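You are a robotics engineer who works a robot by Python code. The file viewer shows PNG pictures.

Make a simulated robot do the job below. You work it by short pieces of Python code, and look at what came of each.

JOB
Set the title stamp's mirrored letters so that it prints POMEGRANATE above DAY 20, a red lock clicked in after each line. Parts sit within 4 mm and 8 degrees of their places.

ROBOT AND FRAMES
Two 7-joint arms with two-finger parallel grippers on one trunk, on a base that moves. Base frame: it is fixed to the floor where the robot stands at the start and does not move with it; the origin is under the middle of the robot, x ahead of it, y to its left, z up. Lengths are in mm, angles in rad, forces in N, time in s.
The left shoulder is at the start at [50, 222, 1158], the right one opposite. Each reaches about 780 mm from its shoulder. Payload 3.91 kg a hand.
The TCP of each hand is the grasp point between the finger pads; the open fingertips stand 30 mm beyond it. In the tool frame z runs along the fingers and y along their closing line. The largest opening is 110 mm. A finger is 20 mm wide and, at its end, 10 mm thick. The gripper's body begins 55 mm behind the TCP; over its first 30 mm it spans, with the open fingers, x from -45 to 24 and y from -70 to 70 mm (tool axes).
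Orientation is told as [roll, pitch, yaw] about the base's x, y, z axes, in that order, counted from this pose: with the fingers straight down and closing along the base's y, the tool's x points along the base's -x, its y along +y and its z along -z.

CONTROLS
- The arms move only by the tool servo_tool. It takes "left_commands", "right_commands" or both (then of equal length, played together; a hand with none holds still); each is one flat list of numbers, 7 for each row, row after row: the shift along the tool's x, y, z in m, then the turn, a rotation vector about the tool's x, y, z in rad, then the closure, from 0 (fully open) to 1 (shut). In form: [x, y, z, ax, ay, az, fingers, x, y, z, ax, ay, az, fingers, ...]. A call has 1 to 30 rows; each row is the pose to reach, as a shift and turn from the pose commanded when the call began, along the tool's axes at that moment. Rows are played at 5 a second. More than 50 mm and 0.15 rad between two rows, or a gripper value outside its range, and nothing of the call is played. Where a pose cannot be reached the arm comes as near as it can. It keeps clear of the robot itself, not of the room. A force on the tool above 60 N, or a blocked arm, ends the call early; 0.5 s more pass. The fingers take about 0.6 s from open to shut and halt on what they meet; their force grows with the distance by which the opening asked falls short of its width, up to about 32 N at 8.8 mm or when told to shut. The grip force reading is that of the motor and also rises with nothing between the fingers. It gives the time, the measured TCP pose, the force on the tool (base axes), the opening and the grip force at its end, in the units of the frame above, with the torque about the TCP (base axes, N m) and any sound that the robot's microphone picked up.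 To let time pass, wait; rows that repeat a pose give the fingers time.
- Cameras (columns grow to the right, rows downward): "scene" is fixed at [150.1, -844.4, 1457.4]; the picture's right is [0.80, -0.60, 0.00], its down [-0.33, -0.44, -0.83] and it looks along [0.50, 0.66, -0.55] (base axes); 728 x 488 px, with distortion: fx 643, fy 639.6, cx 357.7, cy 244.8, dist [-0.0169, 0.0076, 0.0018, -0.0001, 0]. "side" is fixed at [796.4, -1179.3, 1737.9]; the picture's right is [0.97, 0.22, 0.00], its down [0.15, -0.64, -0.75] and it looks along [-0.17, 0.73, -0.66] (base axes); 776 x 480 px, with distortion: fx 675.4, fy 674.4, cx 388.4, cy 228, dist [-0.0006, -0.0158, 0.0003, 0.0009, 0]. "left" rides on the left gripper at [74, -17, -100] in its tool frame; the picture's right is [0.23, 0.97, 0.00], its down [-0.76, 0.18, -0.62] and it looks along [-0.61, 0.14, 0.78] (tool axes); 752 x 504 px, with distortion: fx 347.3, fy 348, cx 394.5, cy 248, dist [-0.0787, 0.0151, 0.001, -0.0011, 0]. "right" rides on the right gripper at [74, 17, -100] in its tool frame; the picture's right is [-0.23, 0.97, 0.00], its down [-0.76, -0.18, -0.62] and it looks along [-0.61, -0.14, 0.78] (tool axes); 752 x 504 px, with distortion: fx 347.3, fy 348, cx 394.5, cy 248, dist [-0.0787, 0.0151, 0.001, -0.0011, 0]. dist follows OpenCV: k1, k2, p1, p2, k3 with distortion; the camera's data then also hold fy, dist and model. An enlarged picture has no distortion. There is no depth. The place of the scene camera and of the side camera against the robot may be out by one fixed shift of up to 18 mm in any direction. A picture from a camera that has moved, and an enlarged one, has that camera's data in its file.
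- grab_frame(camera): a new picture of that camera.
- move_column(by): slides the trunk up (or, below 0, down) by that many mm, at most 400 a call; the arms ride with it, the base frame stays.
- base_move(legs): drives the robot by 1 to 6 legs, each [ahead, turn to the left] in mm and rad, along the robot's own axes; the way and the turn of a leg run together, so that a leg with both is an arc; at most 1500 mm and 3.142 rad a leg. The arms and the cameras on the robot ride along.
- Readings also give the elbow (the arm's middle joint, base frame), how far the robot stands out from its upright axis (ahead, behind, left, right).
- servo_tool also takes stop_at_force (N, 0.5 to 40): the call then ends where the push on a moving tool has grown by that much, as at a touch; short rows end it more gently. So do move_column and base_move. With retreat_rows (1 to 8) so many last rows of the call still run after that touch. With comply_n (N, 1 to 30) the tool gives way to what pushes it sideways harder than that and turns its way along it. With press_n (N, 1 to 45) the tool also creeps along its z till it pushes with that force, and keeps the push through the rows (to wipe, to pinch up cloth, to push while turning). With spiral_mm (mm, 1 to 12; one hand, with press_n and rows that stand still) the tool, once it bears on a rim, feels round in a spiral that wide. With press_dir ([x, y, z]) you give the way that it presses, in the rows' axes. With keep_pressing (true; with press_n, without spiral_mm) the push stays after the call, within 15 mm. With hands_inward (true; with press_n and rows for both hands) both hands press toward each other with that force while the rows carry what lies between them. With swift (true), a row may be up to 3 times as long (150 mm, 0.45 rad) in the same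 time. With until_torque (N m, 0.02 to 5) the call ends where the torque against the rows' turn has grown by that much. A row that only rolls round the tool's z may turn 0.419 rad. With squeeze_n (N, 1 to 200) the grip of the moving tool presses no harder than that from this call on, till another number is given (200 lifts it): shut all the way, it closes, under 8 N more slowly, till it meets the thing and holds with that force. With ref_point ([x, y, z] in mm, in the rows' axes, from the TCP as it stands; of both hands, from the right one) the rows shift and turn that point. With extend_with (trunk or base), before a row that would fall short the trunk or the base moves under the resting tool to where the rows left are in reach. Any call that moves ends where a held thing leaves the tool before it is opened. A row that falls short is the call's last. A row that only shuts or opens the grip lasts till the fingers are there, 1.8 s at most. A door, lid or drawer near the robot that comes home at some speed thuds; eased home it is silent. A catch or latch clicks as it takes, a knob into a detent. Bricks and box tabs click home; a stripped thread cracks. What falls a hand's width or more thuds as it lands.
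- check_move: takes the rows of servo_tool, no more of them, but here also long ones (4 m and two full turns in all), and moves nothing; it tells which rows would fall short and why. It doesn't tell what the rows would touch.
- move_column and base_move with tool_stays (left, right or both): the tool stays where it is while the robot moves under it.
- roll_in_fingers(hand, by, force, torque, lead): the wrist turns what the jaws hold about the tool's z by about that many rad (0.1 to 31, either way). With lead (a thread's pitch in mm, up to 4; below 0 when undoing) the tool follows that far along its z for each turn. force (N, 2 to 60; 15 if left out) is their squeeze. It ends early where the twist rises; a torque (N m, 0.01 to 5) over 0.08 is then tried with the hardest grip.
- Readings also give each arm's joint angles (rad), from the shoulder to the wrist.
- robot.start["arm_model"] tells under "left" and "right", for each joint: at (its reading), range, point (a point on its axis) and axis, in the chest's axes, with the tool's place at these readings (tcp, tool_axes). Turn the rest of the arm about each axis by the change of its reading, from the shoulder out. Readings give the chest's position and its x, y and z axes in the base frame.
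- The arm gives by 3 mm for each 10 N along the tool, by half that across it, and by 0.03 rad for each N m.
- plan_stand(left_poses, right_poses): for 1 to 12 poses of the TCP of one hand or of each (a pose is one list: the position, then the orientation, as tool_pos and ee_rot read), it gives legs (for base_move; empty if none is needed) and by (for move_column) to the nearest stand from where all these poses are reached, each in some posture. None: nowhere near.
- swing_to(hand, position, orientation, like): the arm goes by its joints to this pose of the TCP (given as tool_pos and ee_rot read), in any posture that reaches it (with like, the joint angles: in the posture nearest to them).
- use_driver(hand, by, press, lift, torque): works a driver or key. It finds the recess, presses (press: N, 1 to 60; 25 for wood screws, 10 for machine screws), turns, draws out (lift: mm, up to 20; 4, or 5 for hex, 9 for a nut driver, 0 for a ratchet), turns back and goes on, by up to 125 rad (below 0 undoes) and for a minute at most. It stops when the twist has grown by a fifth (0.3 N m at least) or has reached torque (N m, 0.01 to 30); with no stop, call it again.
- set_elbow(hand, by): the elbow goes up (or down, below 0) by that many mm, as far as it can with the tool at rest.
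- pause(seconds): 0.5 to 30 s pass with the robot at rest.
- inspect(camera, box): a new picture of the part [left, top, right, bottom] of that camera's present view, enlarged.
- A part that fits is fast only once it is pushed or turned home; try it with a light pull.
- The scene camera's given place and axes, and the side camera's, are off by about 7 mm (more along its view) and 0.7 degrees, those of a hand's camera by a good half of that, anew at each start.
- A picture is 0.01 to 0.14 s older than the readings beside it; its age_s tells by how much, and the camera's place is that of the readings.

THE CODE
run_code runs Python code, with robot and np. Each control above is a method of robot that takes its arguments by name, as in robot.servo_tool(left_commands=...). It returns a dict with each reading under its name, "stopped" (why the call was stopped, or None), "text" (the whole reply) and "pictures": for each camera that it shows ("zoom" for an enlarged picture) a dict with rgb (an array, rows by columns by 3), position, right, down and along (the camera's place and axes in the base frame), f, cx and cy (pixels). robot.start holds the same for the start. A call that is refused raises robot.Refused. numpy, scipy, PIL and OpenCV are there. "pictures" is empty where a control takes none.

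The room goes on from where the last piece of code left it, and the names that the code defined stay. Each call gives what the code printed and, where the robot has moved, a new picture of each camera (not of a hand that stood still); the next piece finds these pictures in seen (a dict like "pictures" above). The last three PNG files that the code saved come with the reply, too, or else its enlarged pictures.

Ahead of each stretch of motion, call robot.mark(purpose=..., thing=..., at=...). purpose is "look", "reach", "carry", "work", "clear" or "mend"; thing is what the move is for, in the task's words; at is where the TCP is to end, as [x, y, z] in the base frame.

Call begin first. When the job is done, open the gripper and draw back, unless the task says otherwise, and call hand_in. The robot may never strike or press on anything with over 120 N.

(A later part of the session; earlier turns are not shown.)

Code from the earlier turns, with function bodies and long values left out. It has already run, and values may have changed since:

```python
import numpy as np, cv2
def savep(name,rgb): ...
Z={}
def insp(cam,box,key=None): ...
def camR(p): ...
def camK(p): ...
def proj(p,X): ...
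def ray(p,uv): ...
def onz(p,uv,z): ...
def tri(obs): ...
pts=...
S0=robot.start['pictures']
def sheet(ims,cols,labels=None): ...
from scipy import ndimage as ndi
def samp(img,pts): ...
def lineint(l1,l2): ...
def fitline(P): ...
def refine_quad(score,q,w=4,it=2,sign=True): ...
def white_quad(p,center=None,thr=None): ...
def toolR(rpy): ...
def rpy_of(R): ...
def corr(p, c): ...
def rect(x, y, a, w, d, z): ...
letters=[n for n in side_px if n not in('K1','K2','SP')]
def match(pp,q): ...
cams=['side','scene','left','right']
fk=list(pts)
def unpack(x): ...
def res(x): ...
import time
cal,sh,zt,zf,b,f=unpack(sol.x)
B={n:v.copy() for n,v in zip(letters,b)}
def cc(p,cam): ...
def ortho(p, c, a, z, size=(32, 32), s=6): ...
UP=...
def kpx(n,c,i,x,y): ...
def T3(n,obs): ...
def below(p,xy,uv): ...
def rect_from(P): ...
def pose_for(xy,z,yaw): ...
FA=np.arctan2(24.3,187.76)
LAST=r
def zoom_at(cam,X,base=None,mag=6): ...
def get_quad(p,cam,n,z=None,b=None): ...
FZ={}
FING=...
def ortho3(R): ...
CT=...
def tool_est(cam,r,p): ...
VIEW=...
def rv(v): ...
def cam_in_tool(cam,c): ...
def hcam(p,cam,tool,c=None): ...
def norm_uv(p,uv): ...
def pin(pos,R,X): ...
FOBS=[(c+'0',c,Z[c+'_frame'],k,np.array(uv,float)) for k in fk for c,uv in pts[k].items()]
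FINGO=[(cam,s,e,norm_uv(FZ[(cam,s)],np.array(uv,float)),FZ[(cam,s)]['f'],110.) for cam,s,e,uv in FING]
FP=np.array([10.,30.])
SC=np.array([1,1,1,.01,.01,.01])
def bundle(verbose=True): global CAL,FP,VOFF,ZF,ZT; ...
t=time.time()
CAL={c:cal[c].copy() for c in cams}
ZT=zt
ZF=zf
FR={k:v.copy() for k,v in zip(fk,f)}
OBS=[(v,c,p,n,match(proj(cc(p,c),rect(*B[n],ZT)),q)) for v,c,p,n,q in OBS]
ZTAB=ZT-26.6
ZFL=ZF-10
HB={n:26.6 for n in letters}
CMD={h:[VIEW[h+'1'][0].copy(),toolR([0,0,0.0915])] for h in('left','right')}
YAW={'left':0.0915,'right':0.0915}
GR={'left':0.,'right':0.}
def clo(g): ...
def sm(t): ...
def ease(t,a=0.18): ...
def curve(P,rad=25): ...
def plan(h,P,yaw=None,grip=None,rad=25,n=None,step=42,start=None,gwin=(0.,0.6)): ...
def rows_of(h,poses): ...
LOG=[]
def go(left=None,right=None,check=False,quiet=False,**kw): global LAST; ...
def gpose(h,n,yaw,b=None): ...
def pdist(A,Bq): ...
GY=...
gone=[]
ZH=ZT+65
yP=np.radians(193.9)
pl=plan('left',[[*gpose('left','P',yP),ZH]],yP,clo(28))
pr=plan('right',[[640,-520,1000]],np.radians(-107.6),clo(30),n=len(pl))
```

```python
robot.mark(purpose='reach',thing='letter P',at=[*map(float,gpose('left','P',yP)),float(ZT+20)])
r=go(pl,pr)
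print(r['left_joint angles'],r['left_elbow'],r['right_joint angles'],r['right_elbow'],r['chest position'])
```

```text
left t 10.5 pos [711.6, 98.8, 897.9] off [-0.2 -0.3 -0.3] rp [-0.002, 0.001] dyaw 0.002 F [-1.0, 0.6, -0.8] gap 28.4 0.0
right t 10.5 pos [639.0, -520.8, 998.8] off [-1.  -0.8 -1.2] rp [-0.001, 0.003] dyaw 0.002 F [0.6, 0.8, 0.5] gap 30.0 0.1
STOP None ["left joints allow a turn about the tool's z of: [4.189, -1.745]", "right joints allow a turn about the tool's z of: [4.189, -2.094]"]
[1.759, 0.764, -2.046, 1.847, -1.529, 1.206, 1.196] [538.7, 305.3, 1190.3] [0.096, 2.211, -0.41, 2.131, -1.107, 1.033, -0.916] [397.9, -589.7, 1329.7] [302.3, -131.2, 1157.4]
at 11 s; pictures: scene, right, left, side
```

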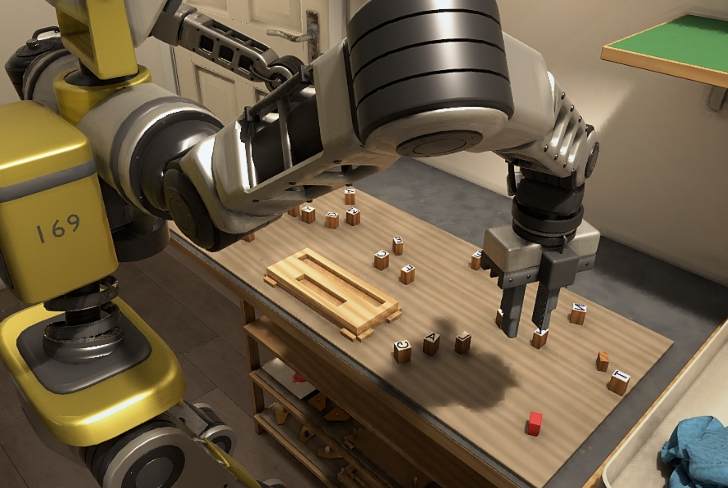

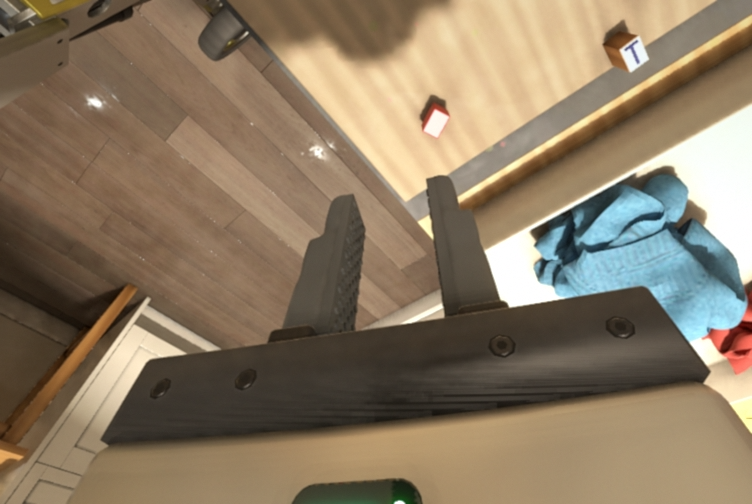

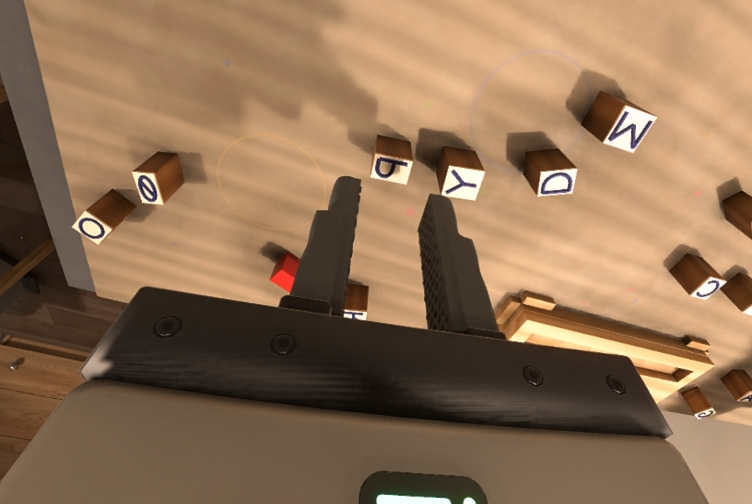

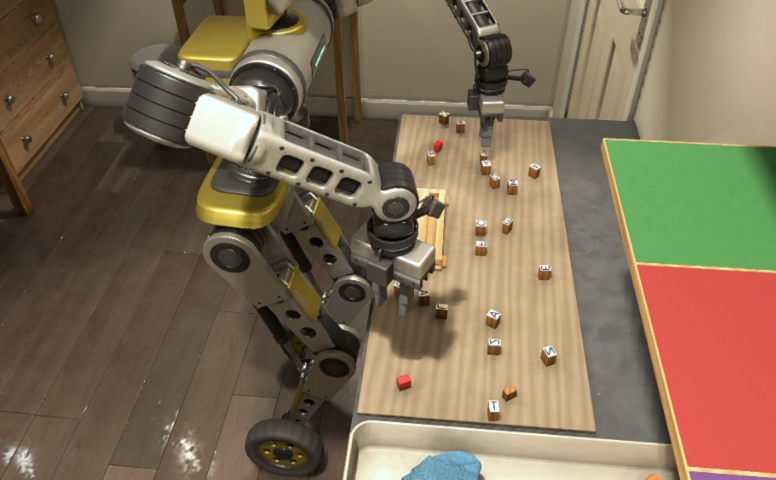

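```python
VN={'left':1,'right':1}
def new_view(cam):
    p=robot.grab_frame(camera=cam)['pictures'][cam]
    VN[cam]+=1; v=cam+str(VN[cam]); return v,p,tool_est(cam,LAST,p)
def draw(im,P,col,closed=True): cv2.polylines(im,[np.round(np.asarray(P)*16).astype(np.int32)],closed,col,1,cv2.LINE_AA,4)
def zoomh(cam,p0,tool,X,mag=6):
    uv=proj(hcam(p0,cam,tool),X)[0]; H,W=p0['rgb'].shape[:2]; w,h=W/2/mag,H/2/mag
    u=np.clip(uv[0],w,W-w); v=np.clip(uv[1],h,H-h)
    return insp(cam,np.round([u-w,v-h,u+w,v+h]))
def obs_blocks(cam,v,p0,tool,names,add=True):
    ims=[];out={}
    for n in names:
        p=zoomh(cam,p0,tool,[*B[n][:2],ZT]); pp=proj(hcam(p,cam,tool),rect(*B[n],ZT))
        q=quad2(p,pp); out[n]=(p,q)
        if add: OBS.append((v,cam,p,n,q))
        im=p['rgb'].copy(); draw(im,q,(255,0,0)); draw(im,pp,(0,255,0))
        ims.append(cv2.getRectSubPix(im,(360,360),tuple(q.mean(0))))
    return out,ims
def quad2(p,pp):
    im=p['rgb'].astype(np.float32); b_=im[...,2]
    m=np.zeros(b_.shape,np.uint8); cv2.fillConvexPoly(m,np.round(pp).astype(np.int32),1)
    top=np.percentile(b_[m>0],85); navy=(im[...,2]>im[...,0]+5)
    sc=b_.copy(); sc[ndi.binary_dilation(navy,iterations=4)]=top; sc=np.minimum(sc,top)
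    # coarse shift by matching the filled outline
    wm=(sc>0.88*top).astype(np.float32); cs=cv2.filter2D(wm-0.5,-1,(m[max(0,int(pp[:,1].min())):int(pp[:,1].max())+1,max(0,int(pp[:,0].min())):int(pp[:,0].max())+1]).astype(np.float32),anchor=(0,0),borderType=cv2.BORDER_CONSTANT)
    x0,y0=max(0,int(pp[:,0].min())),max(0,int(pp[:,1].min())); S=50
    xa,ya=max(0,x0-S),max(0,y0-S); sub=cs[ya:y0+S,xa:x0+S]; j=np.unravel_index(sub.argmax(),sub.shape)
    return refine_quad(sc,pp+[xa+j[1]-x0,ya+j[0]-y0],w=7,it=3)
v,p0,tool=new_view('left'); VIEW[v]=tool; print(tool[0],rpy_of(tool[1]),p0['position'],seen['left']['position'])
o,ims=obs_blocks('left',v,p0,tool,['P','Y','D','M','Z0','O'])
v2,p02,tool2=new_view('right'); VIEW[v2]=tool2
o2,ims2=obs_blocks('right',v2,p02,tool2,['T'])
savep('a.png',sheet(ims+ims2,4))
bundle()
ims=[]
for cam,pp0,tl in(('left',p0,tool),('right',p02,tool2)):
    gap=LAST[cam+'_finger_gap']
    p=zoomh(cam,pp0,tl,tl[0]+tl[1]@np.array([0,0,27.]),mag=5.5); FZ[(cam,0)]=p
    im=(255*(p['rgb']/255.)**0.7).astype(np.uint8)
    for s in(-1,1):
        P=np.array([[FP[0],s*gap/2,15],[FP[0],s*gap/2,FP[1]],[-FP[0],s*gap/2,FP[1]],[-FP[0],s*gap/2,15]])@tl[1].T+tl[0]
        draw(im,proj(hcam(p,cam,tl),P),(0,255,0),False)
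    ims.append(im[:500,:750])
savep('f.png',sheet(ims,2))
```

```text
[711.42  98.84 898.27] [-0.   0.  -2.9] [778.9 133.3 999.1] [778.9 133.3 999.1]
rms 0.5988539494106178 z 834.1830894466609 830.9360324633363 [0.65 0.66] fp [ 9.49 29.84] shift [-2.17 -0.41] [0.32 0.3 ]
left [ 1.08 -3.   -3.25] [ 0.06 -0.08 -0.23] [0.2  0.37 0.46 0.12 0.1  0.09]
right [ 0.06 -2.51 -1.67] [-0.19 -0.06  0.09] [0.21 0.36 0.46 0.11 0.1  0.09]
left0 [-0.47 -0.63 -0.67] [ 0.25 -0.95  0.69]
right0 [-0.22 -0.22 -0.11] [-0.08  0.28  0.29]
left1 [-0.51 -0.12  0.33] [ 0.59  0.77 -0.22]
right1 [-1.25  0.2   0.16] [-0.51 -0.73 -0.97]
left2 [ 1.65 -0.13  0.31] [ 0.35 -0.45 -1.2 ]
right2 [0.82 0.93 0.02] [ 0.87 -0.8   1.14]
fing [ 0.5  0.6  0.7  1.3 -1.6 -0.1  0.  -0.2  1.2 -0.3  0.6  0.3 -1.   0.4 -0.6  1.3]
at 11 s; pictures: a.png, f.png
```

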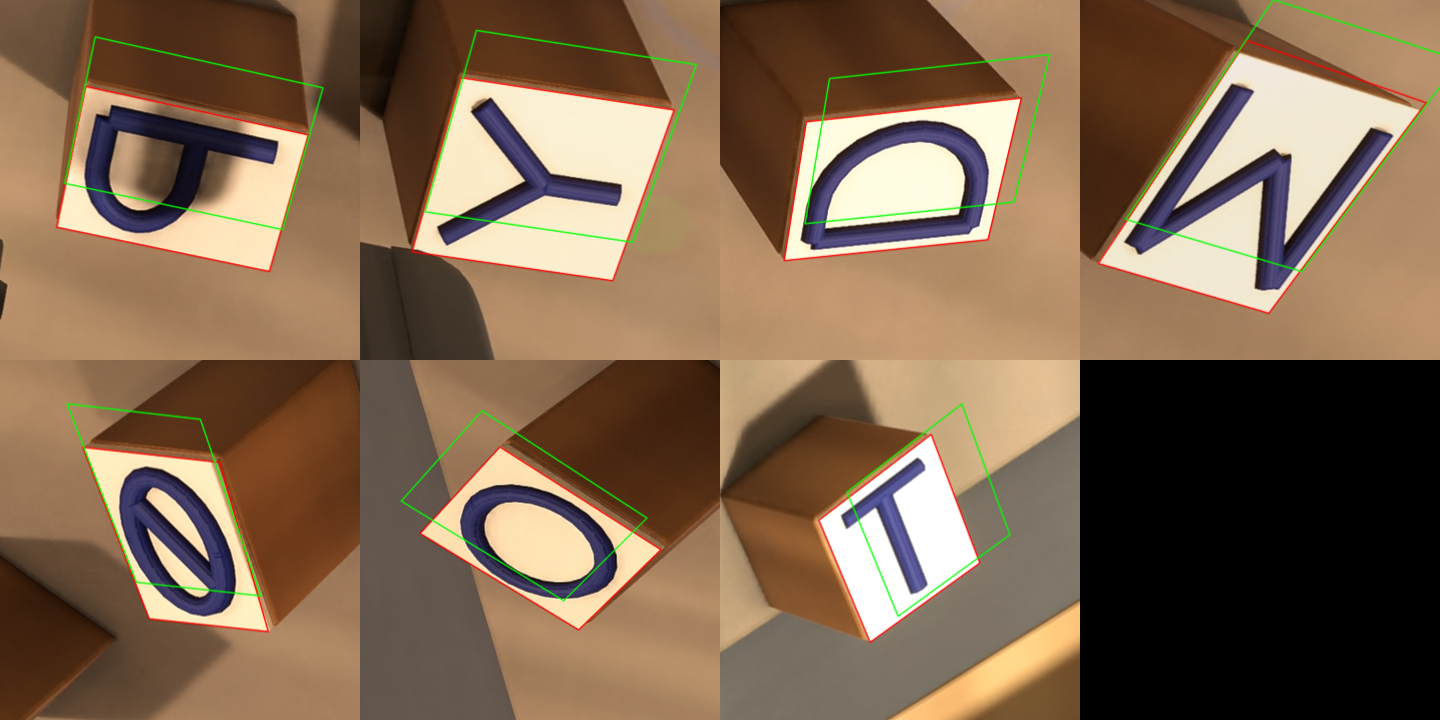

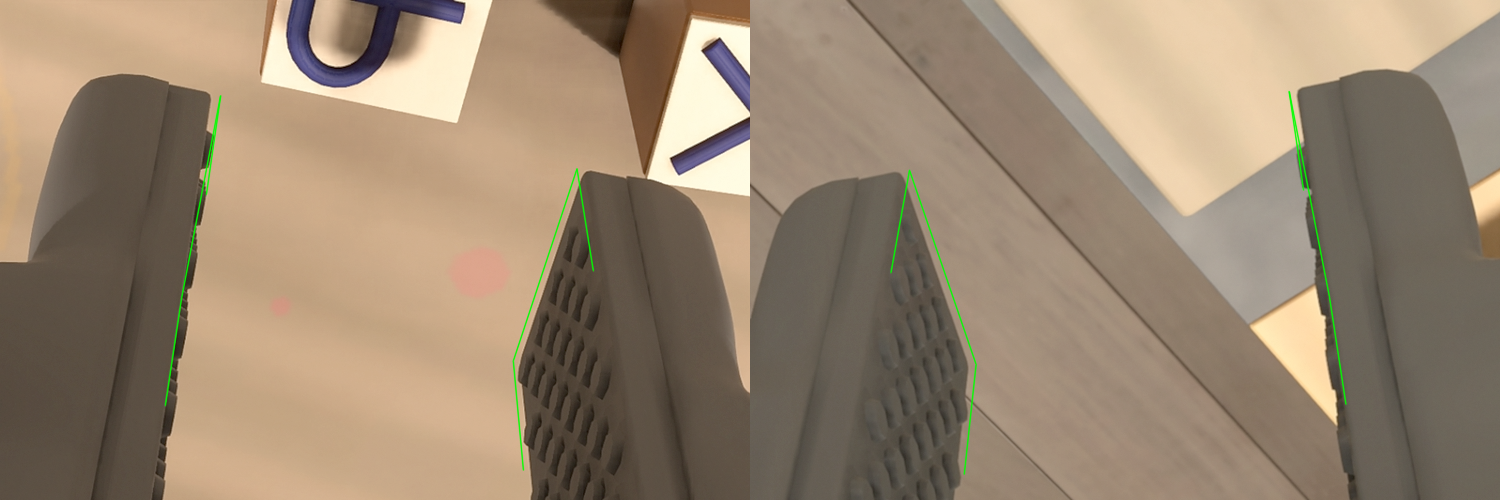

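```python
OBS=[o_ for o_ in OBS if not(o_[0]=='left2' and o_[3]=='M')]
for cam,s,e,uv in [('left',-1,1,(212,93)),('left',1,1,(585,169)),('left',1,-1,(519,368)),('right',-1,1,(153,170)),('right',-1,-1,(218,366)),('right',1,1,(547,87))]:
    FINGO.append((cam,s,e,norm_uv(FZ[(cam,0)],np.array(uv,float)),FZ[(cam,0)]['f'],28.1 if cam=='left' else 30.))
FP=np.array([9.5,30.,0.7,0.])
def bundle(verbose=True):
    global CAL,ZT,ZF,FP,VOFF,ZTAB,ZFL
    views=list(VIEW); idx={}; x0=[]
    def add(k,v): idx[k]=np.arange(len(x0),len(x0)+len(v)); x0.extend(v)
    for c in cams: add(c,CAL[c]/SC)
    add('sh',[0,0,0]); add('z',[ZT,ZF]); add('fp',FP)
    for v in views: add(v,np.zeros(6))
    for n in letters: add(('b',n),B[n])
    for k in fk: add(('f',k),FR[k])
    x0=np.array(x0,float); terms=[]
    SR={c:camR(S0[c]) for c in('side','scene')}
    def pose(x,v,c):
        cl=x[idx[c]]*SC
        if c in SR: return S0[c]['position']+SR[c].T@cl[:3], rv(cl[3:])@SR[c]
        o=x[idx[v]]*SC; t=VIEW[v][0]+o[:3]; R=rv(o[3:])@VIEW[v][1]; ct,cR=cam_in_tool(c,cl)
        return t+R@ct, cR@R.T
    def dep(v,c): return np.r_[idx[c],idx[v]] if c not in SR else idx[c]
    for c in cams:
        if c in SR: terms.append((lambda x,c=c:np.r_[(x[idx[c]][:3]-SR[c]@x[idx['sh']])/[3.5,3.5,6],x[idx[c]][3:]/0.7],np.r_[idx[c],idx['sh']]))
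        else: terms.append((lambda x,c=c:x[idx[c]]/[2,2,3.2,.4,.4,.4],idx[c]))
    terms.append((lambda x:x[idx['sh']]/8,idx['sh'])); terms.append((lambda x:(x[idx['fp']]-[10,30,.7,0])/[1,.7,1,1.5],idx['fp']))
    for v in views: terms.append((lambda x,v=v:x[idx[v]]/[.5,.5,.5,.12,.12,.12],idx[v]))
    for v,c,p,n,q in OBS:
        nq=norm_uv(p,q); s=p['f']
        terms.append((lambda x,v=v,c=c,n=n,nq=nq,s=s:((pin(*pose(x,v,c),rect(*x[idx[('b',n)]],x[idx['z'][0]]))-nq)*s).ravel(),np.r_[dep(v,c),idx[('b',n)],idx['z'][0]]))
    for v,c,p,k,uv in FOBS:
        nq=norm_uv(p,uv); s=p['f']
        terms.append((lambda x,v=v,c=c,k=k,nq=nq,s=s:((pin(*pose(x,v,c),np.array([[*x[idx[('f',k)]],x[idx['z'][1]]]]))-nq)*s).ravel(),np.r_[dep(v,c),idx[('f',k)],idx['z'][1]]))
    for cam,s,e,nq,f,gap in FINGO:
        def fn(x,cam=cam,s=s,e=e,nq=nq,f=f,gap=gap):
            a=x[idx['fp']]
            return ((pin(*cam_in_tool(cam,x[idx[cam]]*SC),np.array([[e*a[0]+a[3],s*(gap/2+a[2]),a[1]]]))-nq)*f/2.5).ravel()
        terms.append((fn,np.r_[idx[cam],idx['fp']]))
    x=x0.copy()
    for it in range(3):
        H=np.zeros((len(x),len(x))); g=np.zeros(len(x)); rr=[]
        for fn,d in terms:
            r0=fn(x); J=np.zeros((len(r0),len(d)))
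            for j,k in enumerate(d):
                x[k]+=1e-4; J[:,j]=(fn(x)-r0)/1e-4; x[k]-=1e-4
            H[np.ix_(d,d)]+=J.T@J; g[d]+=J.T@r0; rr.append(r0)
        x-=np.linalg.solve(H,g)
    sd=np.sqrt(np.diag(np.linalg.inv(H)))
    CAL={c:x[idx[c]]*SC for c in cams}; ZT,ZF=x[idx['z']]; FP=x[idx['fp']]; ZTAB=ZT-26.6; ZFL=ZF-10
    sh=np.mean([x[idx[('b',n)]][:2]-B[n][:2] for n in letters],0)
    for n in letters: B[n]=x[idx[('b',n)]].copy()
    for n in('K1','K2','SP'): B[n][:2]+=sh
    for k in fk: FR[k]=x[idx[('f',k)]].copy()
    VOFF={v:x[idx[v]]*SC for v in views}
    if verbose:
        print('rms',np.sqrt(np.mean(np.concatenate(rr)**2)),'z',ZT,ZF,sd[idx['z']],'fp',FP,sd[idx['fp']],'shift',sh,sd[idx[('b','P')]][:2])
        for c in('left','right'): print(c,CAL[c][:3],np.degrees(CAL[c][3:]),sd[idx[c]])
        for v in views[-8:]: print(v,VOFF[v][:3],VOFF[v][3:]*1000)
        print('fing',np.concatenate(rr[-len(FINGO):]).round(1))
bundle()
def true_tool(v): o=VOFF[v]; return VIEW[v][0]+o[:3], rv(o[3:])@VIEW[v][1]
tt=true_tool('left2'); print('P in tool',tt[1].T@(np.r_[B['P'][:2],ZT]-tt[0]), np.degrees(B['P'][2]+np.pi/2-rpy_of(tt[1])[2])%360)
```

```text
rms 0.4939336018218816 z 835.4683287021722 832.1671106075362 [0.82 0.83] fp [ 9.66 29.82  0.92  0.55] [0.07 0.65 0.12 0.34] shift [-0.22  0.21] [0.32 0.32]
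left [ 0.96 -3.41 -5.59] [ 0.15 -0.16 -0.22] [0.18 0.54 0.62 0.12 0.1  0.08]
right [-0.05 -2.79 -4.09] [-0.11 -0.05  0.07] [0.2  0.53 0.62 0.11 0.1  0.08]
left0 [ 0.   -0.31 -0.58] [ 0.09 -0.49  0.54]
right0 [-0.05 -0.16 -0.35] [-0.18  0.53  0.69]
left1 [0.19 0.36 0.5 ] [ 0.63 -0.08 -0.91]
right1 [-0.47  0.08  0.03] [-0.36 -0.45 -0.36]
left2 [0.16 0.04 0.33] [-0.19 -0.3  -0.52]
right2 [0.19 0.01 0.1 ] [-0.02 -0.28  0.1 ]
fing [-0.4  0.1 -0.2  1.4 -0.8  0.   0.9  0.1  0.6 -0.6  0.1  0.3 -0.1 -0.4  0.2  1.1  0.6  0.1 -0.2  0.1  0.2 -2.4 -1.1  0.1 -0.1 -0.4  0.3  0.2]
P in tool [ 1.6  -0.32 63.14] 359.9535079486355
at 11 s; pictures: none, as the robot has not moved
```

```python
def frame_fit():
    global FO,FA,FU,FS,FM
    d=sum(FR[a+'L'+e]-FR[a+'R'+e] for a in('T','Long','Sh') for e in('near','far'))
    FS=d/np.linalg.norm(d); FU=np.array([FS[1],-FS[0]]); FA=np.arctan2(FU[1],FU[0])
    FO=(FR['LongRnear']+FR['LongRfar'])/2
    FM={}
    for a in('T','Long','Sh'):
        c={k:np.array([(FR[a+k]-FO)@FU,(FR[a+k]-FO)@FS]) for k in('Lnear','Lfar','Rnear','Rfar')}
        FM[a]=np.array([(c['Lnear'][0]+c['Rnear'][0])/2,(c['Lfar'][0]+c['Rfar'][0])/2,(c['Rnear'][1]+c['Rfar'][1])/2,(c['Lnear'][1]+c['Lfar'][1])/2])
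frame_fit(); print(FO,np.degrees(FA),FM)
def fxy(u,s): return FO+u*FU+s*FS
PY={'left':FA+np.pi/2,'right':FA-np.pi/2}
def wid(n): return B[n][3]+0.3
GD=19.
def goff(h,n): return (10.9-wid(n)/2)*(1 if h=='left' else -1)
def descend_grip(h,n,rel,dyaw,gd=GD,off=None):
    """rel: block top centre in the tool frame now"""
    off=goff(h,n) if off is None else off
    p0,R=CMD[h]; c=p0+R@rel; y=YAW[h]+dyaw
    tgt=c-toolR([0,0,y])@np.array([off,0,gd])
    mid=tgt+[0,0,22]
    pl=plan(h,[mid,tgt],y,None,rad=10,n=4)
    pl=[(p,y if i>0 else (yy+y)/2,g) for i,(p,yy,g) in enumerate(pl)]
    pl+=[(tgt,y,GR[h]),(tgt,y,1.0)]
    return go(**{h:pl})
rel=tt[1].T@(np.r_[B['P'][:2],ZT]-tt[0])
r=descend_grip('left','P',rel,0.)
```

```text
[ 651.23 -252.26] 7.3797498043788305 {'T': array([-66.09,  23.72, -13.13, 202.6 ]), 'Long': array([-10.28,  10.25,   0.  , 189.12]), 'Sh': array([-52.55, -31.8 ,  43.31, 146.06])}
left t 12.2 pos [709.5, 98.4, 853.8] off [ 0.1 -0.5 -0.3] rp [-0.002, -0.001] dyaw -0.000 F [0.2, -0.5, 0.2] gap 0.0 25.0
STOP None ['left_mean force: [0.16, -0.08, -0.03]', 'right_mean force: [-0.24, 0.35, -0.04]', "left joints allow a turn about the tool's z of: [4.189, -1.745]"]
at 12 s; pictures: scene, left, side
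```

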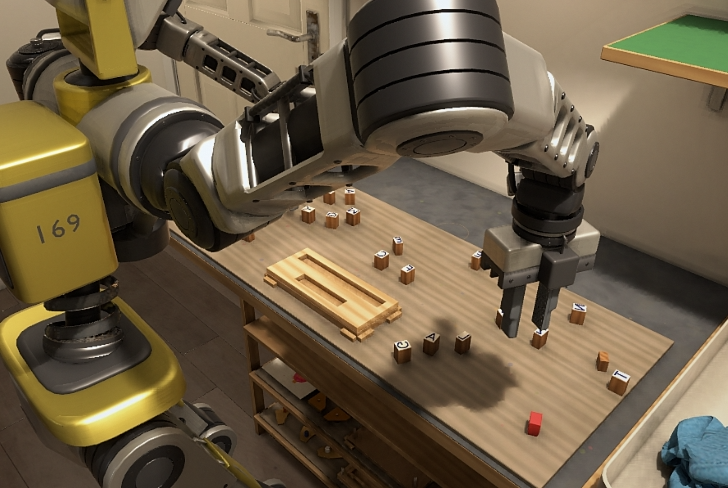

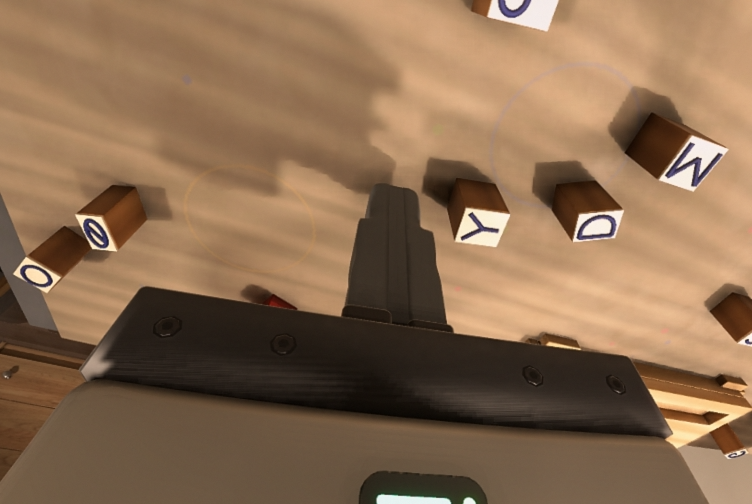

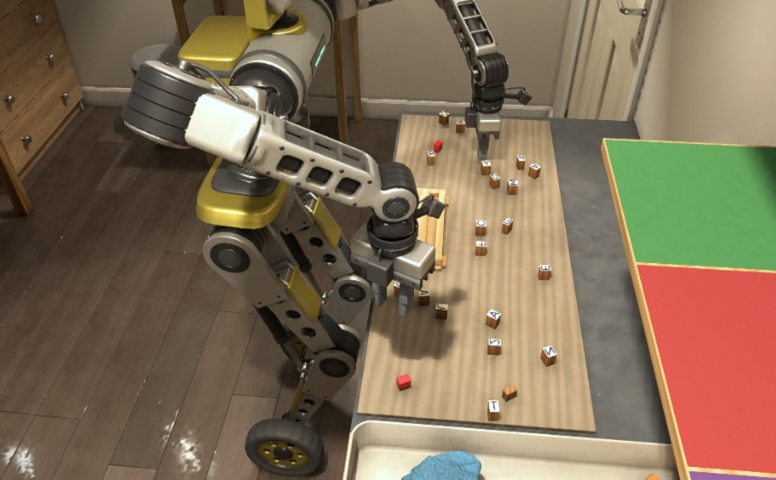

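```python
v,p0,tool=new_view('left'); VIEW[v]=tool
o,ims=obs_blocks('left',v,p0,tool,['Y','D','M','Z0','O'],add=False)
for n,(p,q) in o.items():
    P=onz(hcam(p,'left',tool),q,ZT); print(n,P.mean(0)[:2]-B[n][:2])
savep('a.png',sheet(ims,5))
p1=insp('side',[450,120,560,200]); savep('s.png',p1['rgb'])
p2=zoomh('left',p0,tool,tool[0]+tool[1]@np.array([0,0,25.]),mag=5); savep('f.png',(255*(p2['rgb']/255.)**0.7))
print(proj(cc(p1,'side'),[tool[0]+tool[1]@np.array([0,0,30.]),tool[0]+tool[1]@np.array([0,0,19.])]))
```

```text
Y [-0.49 -0.3 ]
D [-0.33 -0.44]
M [-0.16 -0.43]
Z0 [-0.97  0.29]
O [-1.37  0.47]
[[247.02 220.49]
 [249.46 196.83]]
at 12 s; pictures: a.png, s.png, f.png
```

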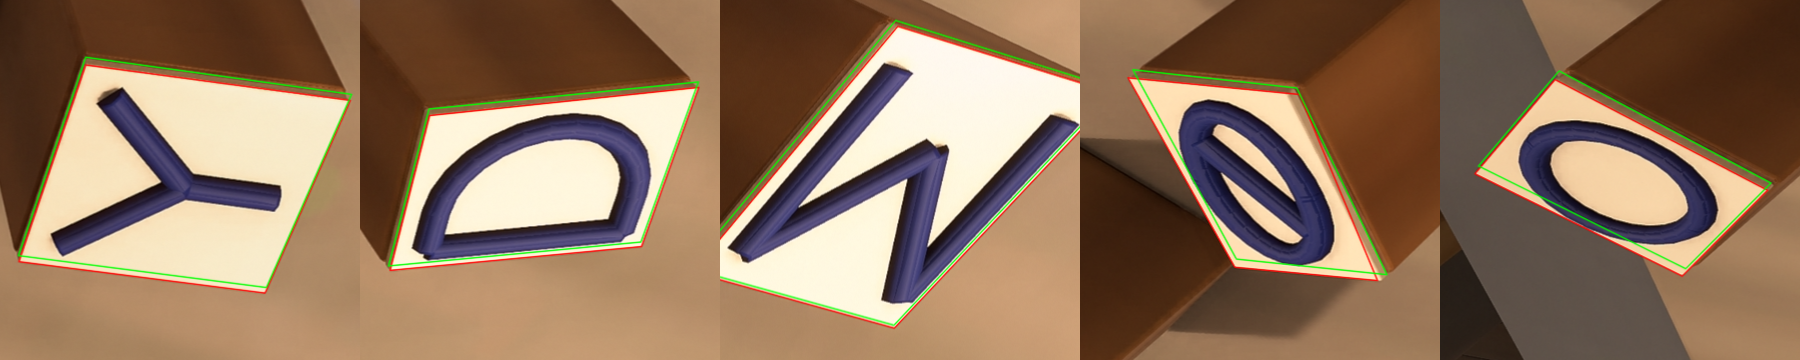

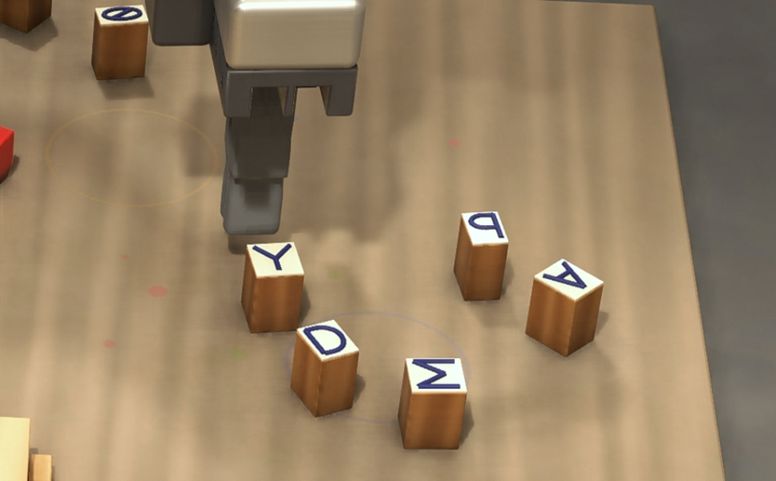

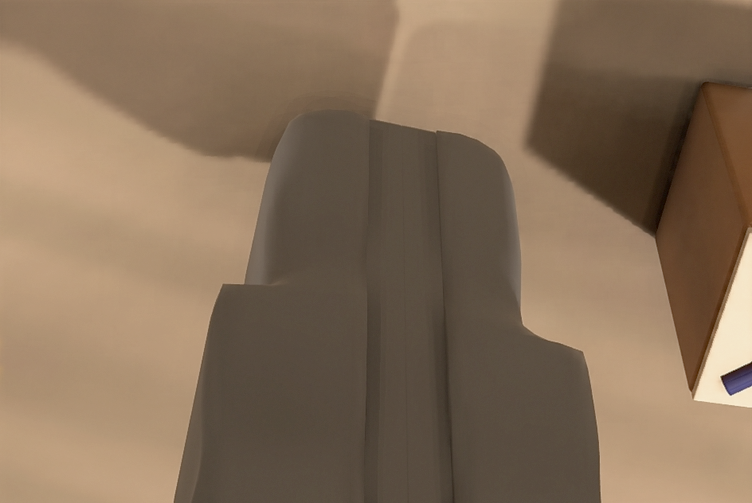

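```python
def fixed_find(n,guess,cams_=('side',)):
    out=[]
    for c in cams_:
        p=zoom_at(c,[*guess,ZT],base=S0[c]); cp=cc(p,c); q=white_quad(p,proj(cp,[*guess,ZT])[0]); b_=rect_from(onz(cp,q,ZT)); out.append(b_)
        print(n,c,b_[:2],np.degrees(b_[2]),b_[3:])
    return out
g=onz(cc(p1,'side'),[(485,228)],ZT)[0,:2]
nb=fixed_find('P',g,('side','scene')); fixed_find('A1',B['A1'][:2]); print(B['A1'][:2],np.degrees(B['A1'][2]))
```

```text
P side [797.76  98.6 ] -73.43064947402135 [13.88 20.27]
P scene [828.83 141.31] 138.6163969207509 [25.32 56.42]
A1 side [830.59  72.22] -36.49043741946177 [16.94 19.76]
[830.59  72.34] -35.98521380587827
at 12 s; pictures: 123_zoom.png, 124_zoom.png, 125_zoom.png
```

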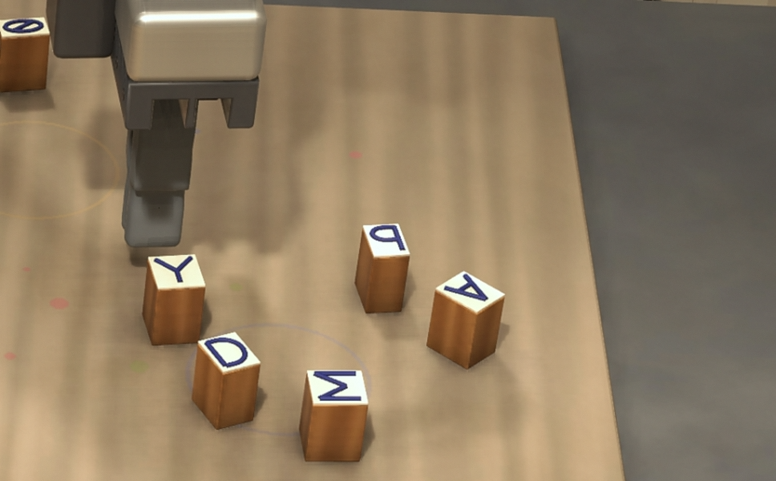

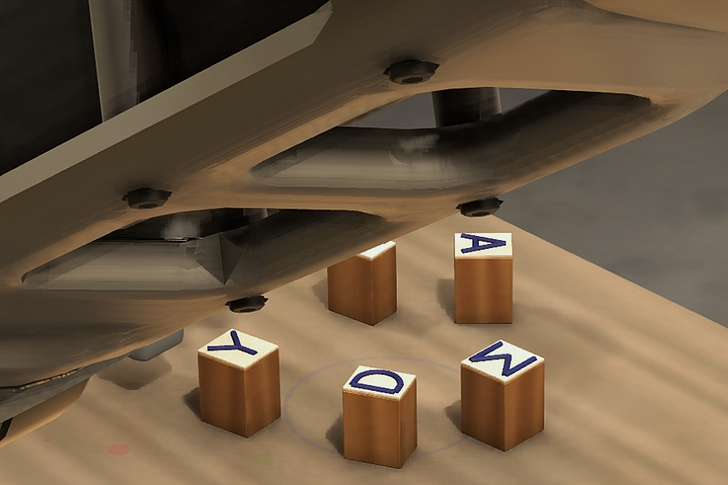

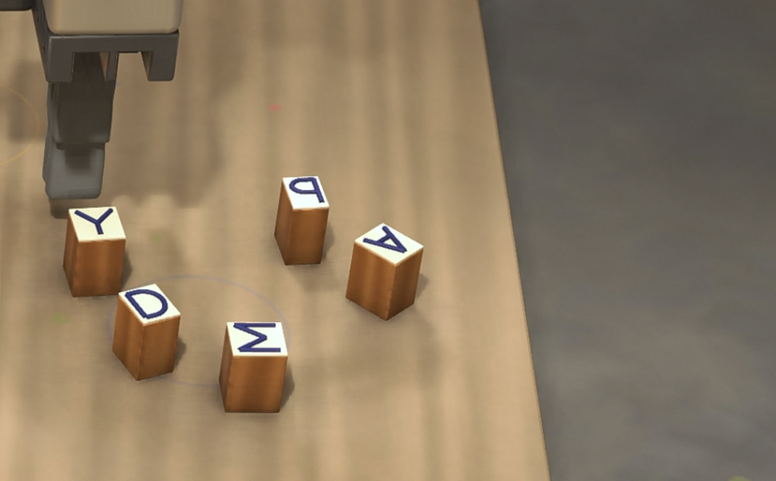

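```python
B['P2']=B['P'].copy(); B['P2'][:2]=nb[0][:2]; B['P2'][2]=nb[0][2]+np.pi; HB['P2']=26.6; letters.append('P2')
p=zoom_at('side',[*B['P2'][:2],ZT],base=S0['side']); OBS.append(('side0','side',p,'P2',get_quad(p,'side','P2')))
ZH=ZT+62
yP=B['P2'][2]+np.pi/2
robot.mark(purpose='mend',thing='letter P',at=[*map(float,B['P2'][:2]),float(ZT+17)])
c0=CMD['left'][0]
pl=plan('left',[[c0[0],c0[1],ZH+3],[*B['P2'][:2],ZH]],yP,clo(29),rad=22,n=7,gwin=(0.35,0.9))
r=go(pl)
v,p0,tool=new_view('left'); VIEW[v]=tool
o,ims=obs_blocks('left',v,p0,tool,['P2','A1','M'])
savep('a.png',sheet(ims,3)); bundle()
tt=true_tool(v); rel=tt[1].T@(np.r_[B['P2'][:2],ZT]-tt[0]); dy=(B['P2'][2]+np.pi/2-rpy_of(tt[1])[2]+np.pi)%(2*np.pi)-np.pi
print(rel,np.degrees(dy))
```

```text
left t 14.1 pos [797.3, 98.6, 897.7] off [-0.5 -0.   0.2] rp [-0.002, -0.006] dyaw -0.005 F [0.3, -0.7, -0.5] gap 29.0 0.1
STOP None ["left joints allow a turn about the tool's z of: [4.014, -2.094]"]
rms 0.49640508977468356 z 835.3747496556946 832.0754543195845 [0.8 0.8] fp [ 9.66 29.82  0.92  0.59] [0.07 0.65 0.12 0.33] shift [-0.01  0.05] [0.26 0.27]
left [ 0.95 -3.4  -5.61] [ 0.14 -0.17 -0.21] [0.18 0.53 0.61 0.12 0.09 0.08]
right [-0.07 -2.81 -4.09] [-0.12 -0.06  0.07] [0.19 0.52 0.61 0.11 0.1  0.08]
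left0 [-0.02 -0.29 -0.6 ] [ 0.13 -0.55  0.44]
right0 [-0.07 -0.17 -0.36] [-0.17  0.57  0.72]
left1 [0.22 0.41 0.46] [ 0.68 -0.13 -1.05]
right1 [-0.46  0.09 -0.  ] [-0.35 -0.47 -0.34]
left2 [0.09 0.1  0.26] [-0.17 -0.27 -0.67]
right2 [0.17 0.   0.09] [-0.03 -0.25  0.08]
left3 [0. 0. 0.] [0. 0. 0.]
left4 [ 0.1  -0.12  0.18] [ 0.12 -0.14  0.5 ]
fing [-0.4  0.  -0.2  1.3 -0.8  0.1  0.8  0.1  0.5 -0.6  0.1  0.3 -0.1 -0.4  0.2  1.1  0.6  0.1 -0.3  0.1  0.2 -2.4 -1.1  0.1 -0.1 -0.4  0.3  0.2]
[ 0.99 -0.03 62.79] 0.5801959959552769
at 14 s; pictures: scene, left, side, a.png
```

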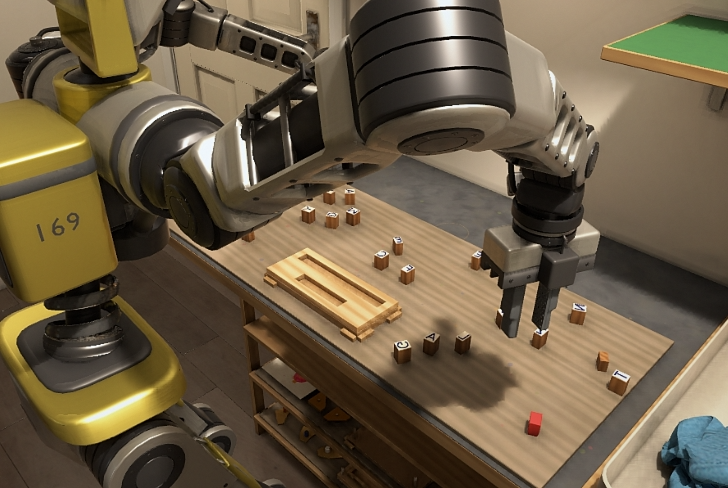

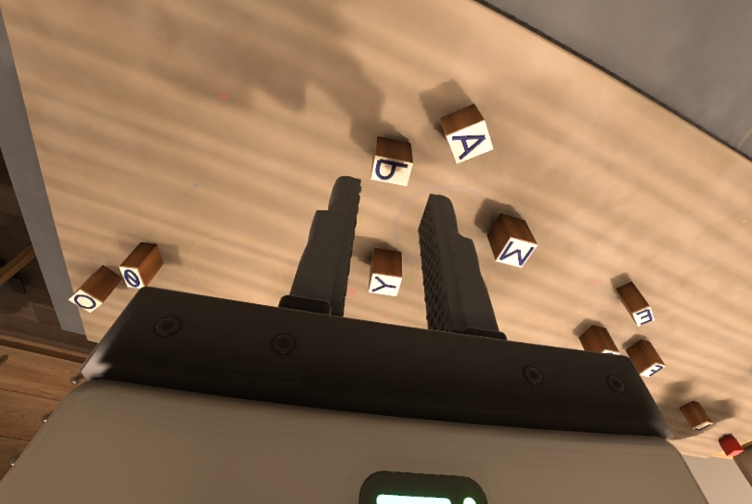

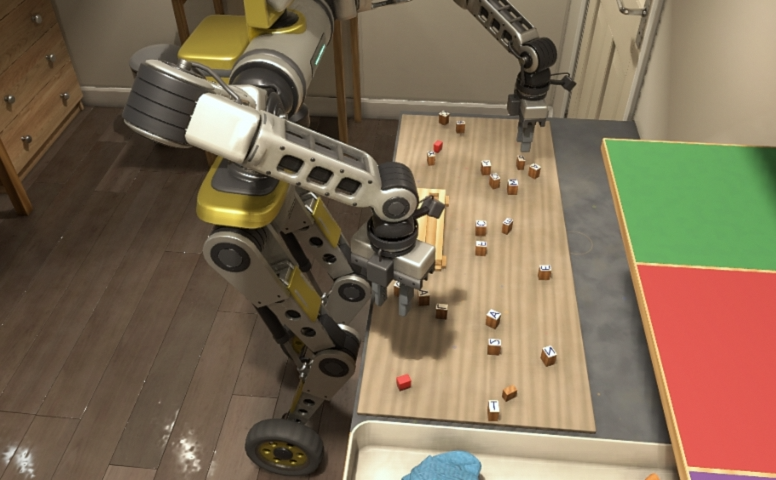

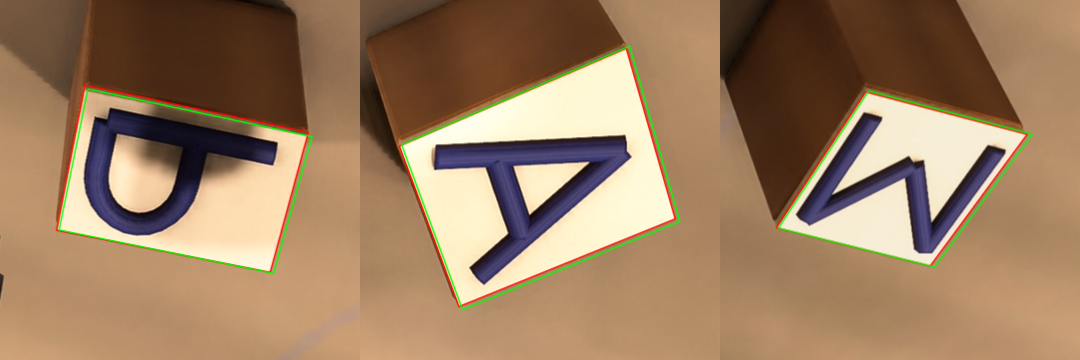

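```python
GD=16.
def descend_grip(h,n,rel,dyaw,gd=None,off=0.,sq=6):
    gd=GD if gd is None else gd
    p0,R=CMD[h]; c=p0+R@rel; y=YAW[h]+dyaw
    tgt=c-toolR([0,0,y])@np.array([off,0,gd])
    mid=tgt+[0,0,24]
    pl=plan(h,[mid,tgt],y,None,rad=10,n=4)
    pl=[(p,y if i>0 else (yy+y)/2,g) for i,(p,yy,g) in enumerate(pl)]
    pl+=[(tgt,y,GR[h]),(tgt,y,1.0)]
    return go(**{h:pl},squeeze_n=sq)
r=descend_grip('left','P2',rel,dy,off=0.3)
v,p0,tool=new_view('left')
p2=zoomh('left',p0,tool,tool[0]+tool[1]@np.array([0,0,28.]),mag=4.5); savep('f.png',(255*(p2['rgb']/255.)**0.7))
```

```text
left t 16.8 pos [798.3, 99.8, 850.8] off [-0.1  1.   0.1] rp [-0.004, -0.002] dyaw -0.004 F [-1.3, 0.1, -0.4] gap 19.7 6.8
STOP None ['left_mean force: [-0.03, 0.0, -0.06]', 'right_mean force: [-0.1, 0.09, -0.22]', "left joints allow a turn about the tool's z of: [4.014, -1.92]"]
at 17 s; pictures: scene, left, side, f.png
```

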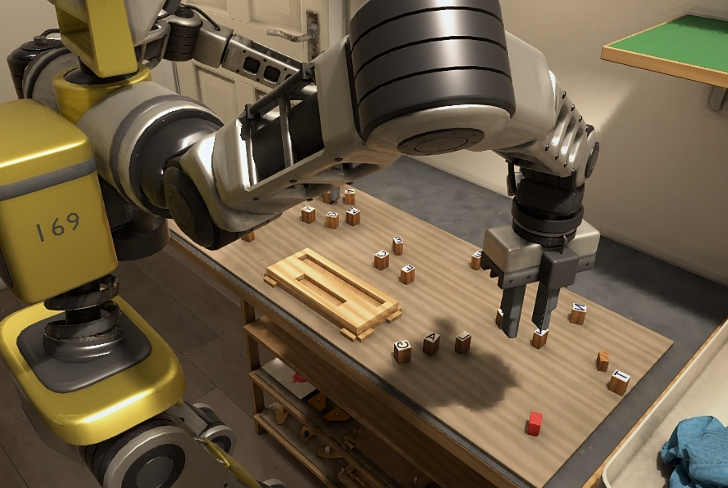

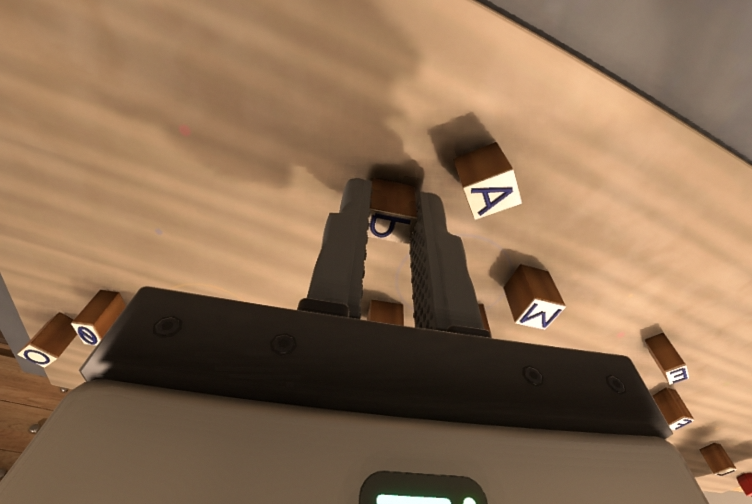

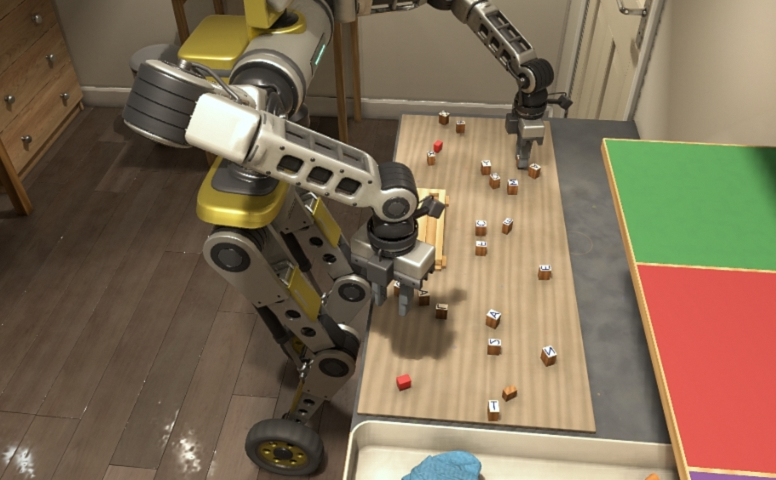

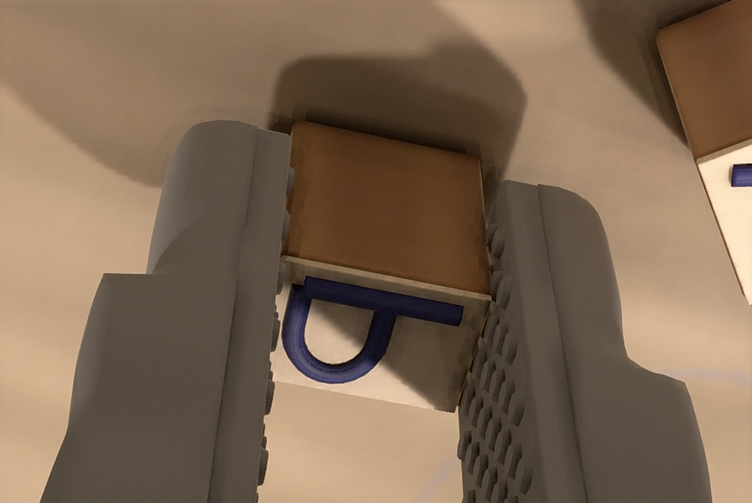

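```python
ZC=ZT+72
def carry_plan(h,n,u,s,off=0.,gd=None,clear=5.,yaw=None,via=None):
    gd=GD if gd is None else gd; y=PY[h] if yaw is None else yaw
    xy=fxy(u,s)-toolR([0,0,y])[:2,0]*off; z=ZF+clear+HB[n]+gd; c0=CMD[h][0]
    P=[[c0[0],c0[1],ZC+6]]+(via or [])+[[*xy,ZC+6],[*xy,z]]
    out,sl=curve([c0]+P,30); L=sl[-1]
    nn=int(max(np.ceil(L/40/0.82),np.ceil(abs(y-YAW[h])/0.145/0.88)+4))
    pl=plan(h,P,y,None,rad=[28]+[40]*len(via or [])+[22],n=nn)
    # turn only once the block is off the table, and finish before the descent
    k0=next(i for i,p in enumerate(pl) if p[0][2]>c0[2]+18); m=nn-1-k0
    while abs(y-YAW[h])/(m*0.88)>0.147 and nn<30:
        nn+=1; pl=plan(h,P,y,None,rad=[28]+[40]*len(via or [])+[22],n=nn); k0=next(i for i,p in enumerate(pl) if p[0][2]>c0[2]+18); m=nn-1-k0
    return [(p,YAW[h]+(y-YAW[h])*float(ease((i-k0+1)/m,0.12)),g) for i,(p,_,g) in enumerate(pl)],np.r_[xy,z]
frame_fit(); PY={'left':FA+np.pi/2,'right':FA-np.pi/2}
pl,tg=carry_plan('left','P2',0,wid('P2')/2+3,0.3)
robot.mark(purpose='carry',thing='letter P',at=[float(tg[0]),float(tg[1]),float(tg[2]-15)])
rc=go(pl,check=True)
if 'every row' in rc['text']: r=go(pl); print(r['left_joint angles'],r['left_elbow'])
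```

```text
18 rows: every row is in reach
left t 20.8 pos [649.7, -242.0, 880.8] off [-0.2 -0.1  1.1] rp [0.001, 0.001] dyaw -0.002 F [-0.1, 0.8, -0.3] gap 19.7 6.7
STOP None ["left joints allow a turn about the tool's z of: [2.967, -2.967]"]
[1.581, -0.23, -1.873, 1.421, -1.515, 1.271, 0.108] [626.9, 33.9, 1154.6]
at 21 s; pictures: scene, left, side
```

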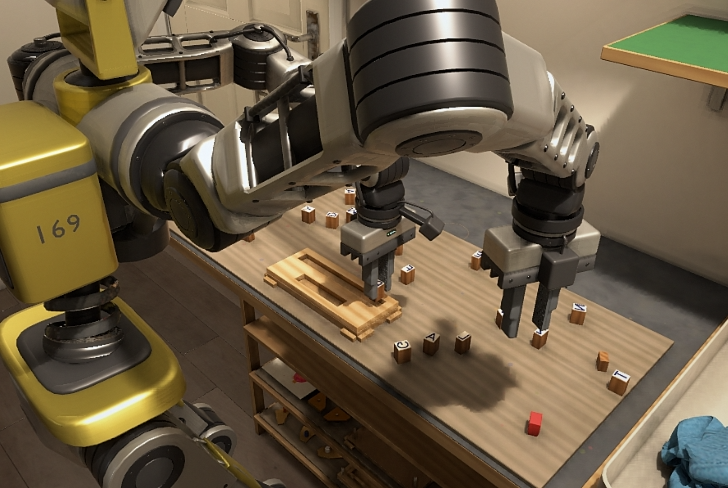

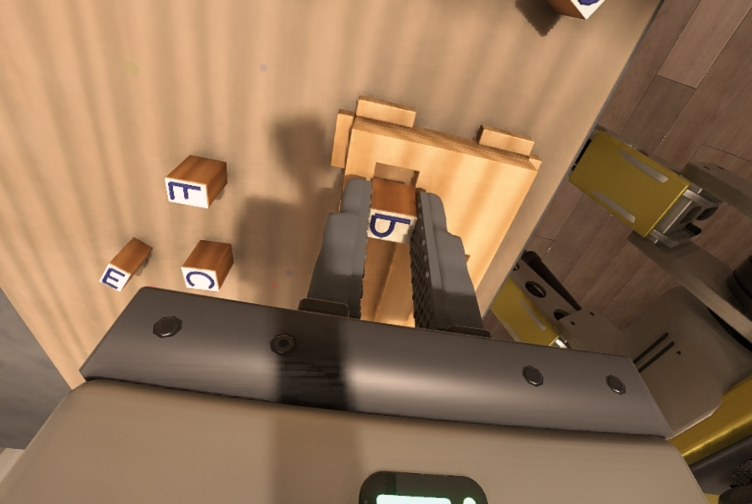

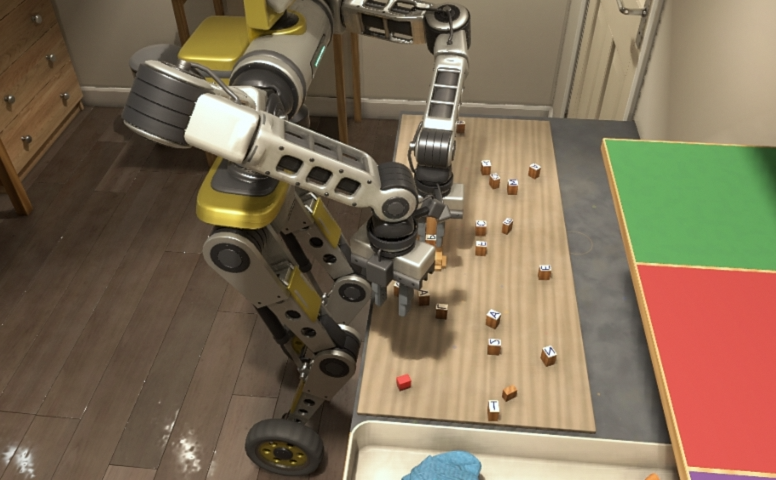

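```python
v,p0,tool=new_view('left'); VIEW[v]=tool
o,ims=obs_blocks('left',v,p0,tool,['F','C','E1']); bundle(False); frame_fit(); tt=true_tool(v); print(VOFF[v],ZT,ZF,FO)
def f3(u,s,z=None): return np.r_[fxy(u,s),ZF if z is None else z]
def frame_lines():
    L=[]
    for a in('T','Long','Sh'):
        u0,u1,s0,s1=FM[a]; L.append(np.array([f3(u0,s0),f3(u1,s0),f3(u1,s1),f3(u0,s1)]))
    return L
def box_edges(c,R,w,d,hh):
    """c top centre, R axes (width, depth, down)"""
    T=np.array([[sx*w/2,sy*d/2,0] for sx,sy in((1,1),(1,-1),(-1,-1),(-1,1))]); return T@R.T+c,(T+[0,0,hh])@R.T+c
def draw3(im,cp,P,col,closed=True):
    P=np.array(P); Pn=np.roll(P,-1,0)
    for a,b_ in list(zip(P,Pn))[:None if closed else -1]:
        X=a+np.linspace(0,1,30)[:,None]*(b_-a); ok=((X-cp['position'])@cp['along']>20); uv=proj(cp,X[ok]); uv=uv[np.abs(uv).max(1)<3000]
        if len(uv)>1: draw(im,uv,col,False)
pz=zoomh('left',p0,tt,tt[0]+tt[1]@np.array([8,0,38.]),mag=5); cp=hcam(pz,'left',tt)
im=(255*(pz['rgb']/255.)**0.8).astype(np.uint8); raw=im.copy()
for L in frame_lines(): draw3(im,cp,L,(0,255,0))
T_,Bo=box_edges(tt[0]+tt[1]@np.array([0.3,0,GD]),tt[1],wid('P2'),20,26.6); draw3(im,cp,T_,(0,255,255)); draw3(im,cp,Bo,(255,0,0))
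savep('a.png',cv2.resize(np.hstack([raw,im]),None,fx=1.25,fy=1.25,interpolation=cv2.INTER_CUBIC))
bb=Bo.mean(0); print('bottom u,s,z',(bb[:2]-FO)@FU,(bb[:2]-FO)@FS,bb[2]-ZF,np.degrees(rpy_of(tt[1])[2]-PY['left']),rpy_of(tt[1])[:2])
```

```text
[-0.23 -0.13 -0.52 -0.    0.    0.  ] 835.4940707174532 832.2136358779826 [ 651.22 -252.18]
bottom u,s,z 0.34084941448668515 10.066743782726974 6.044791686699682 -0.09859917693376187 [0. 0.]
at 21 s; pictures: a.png
```

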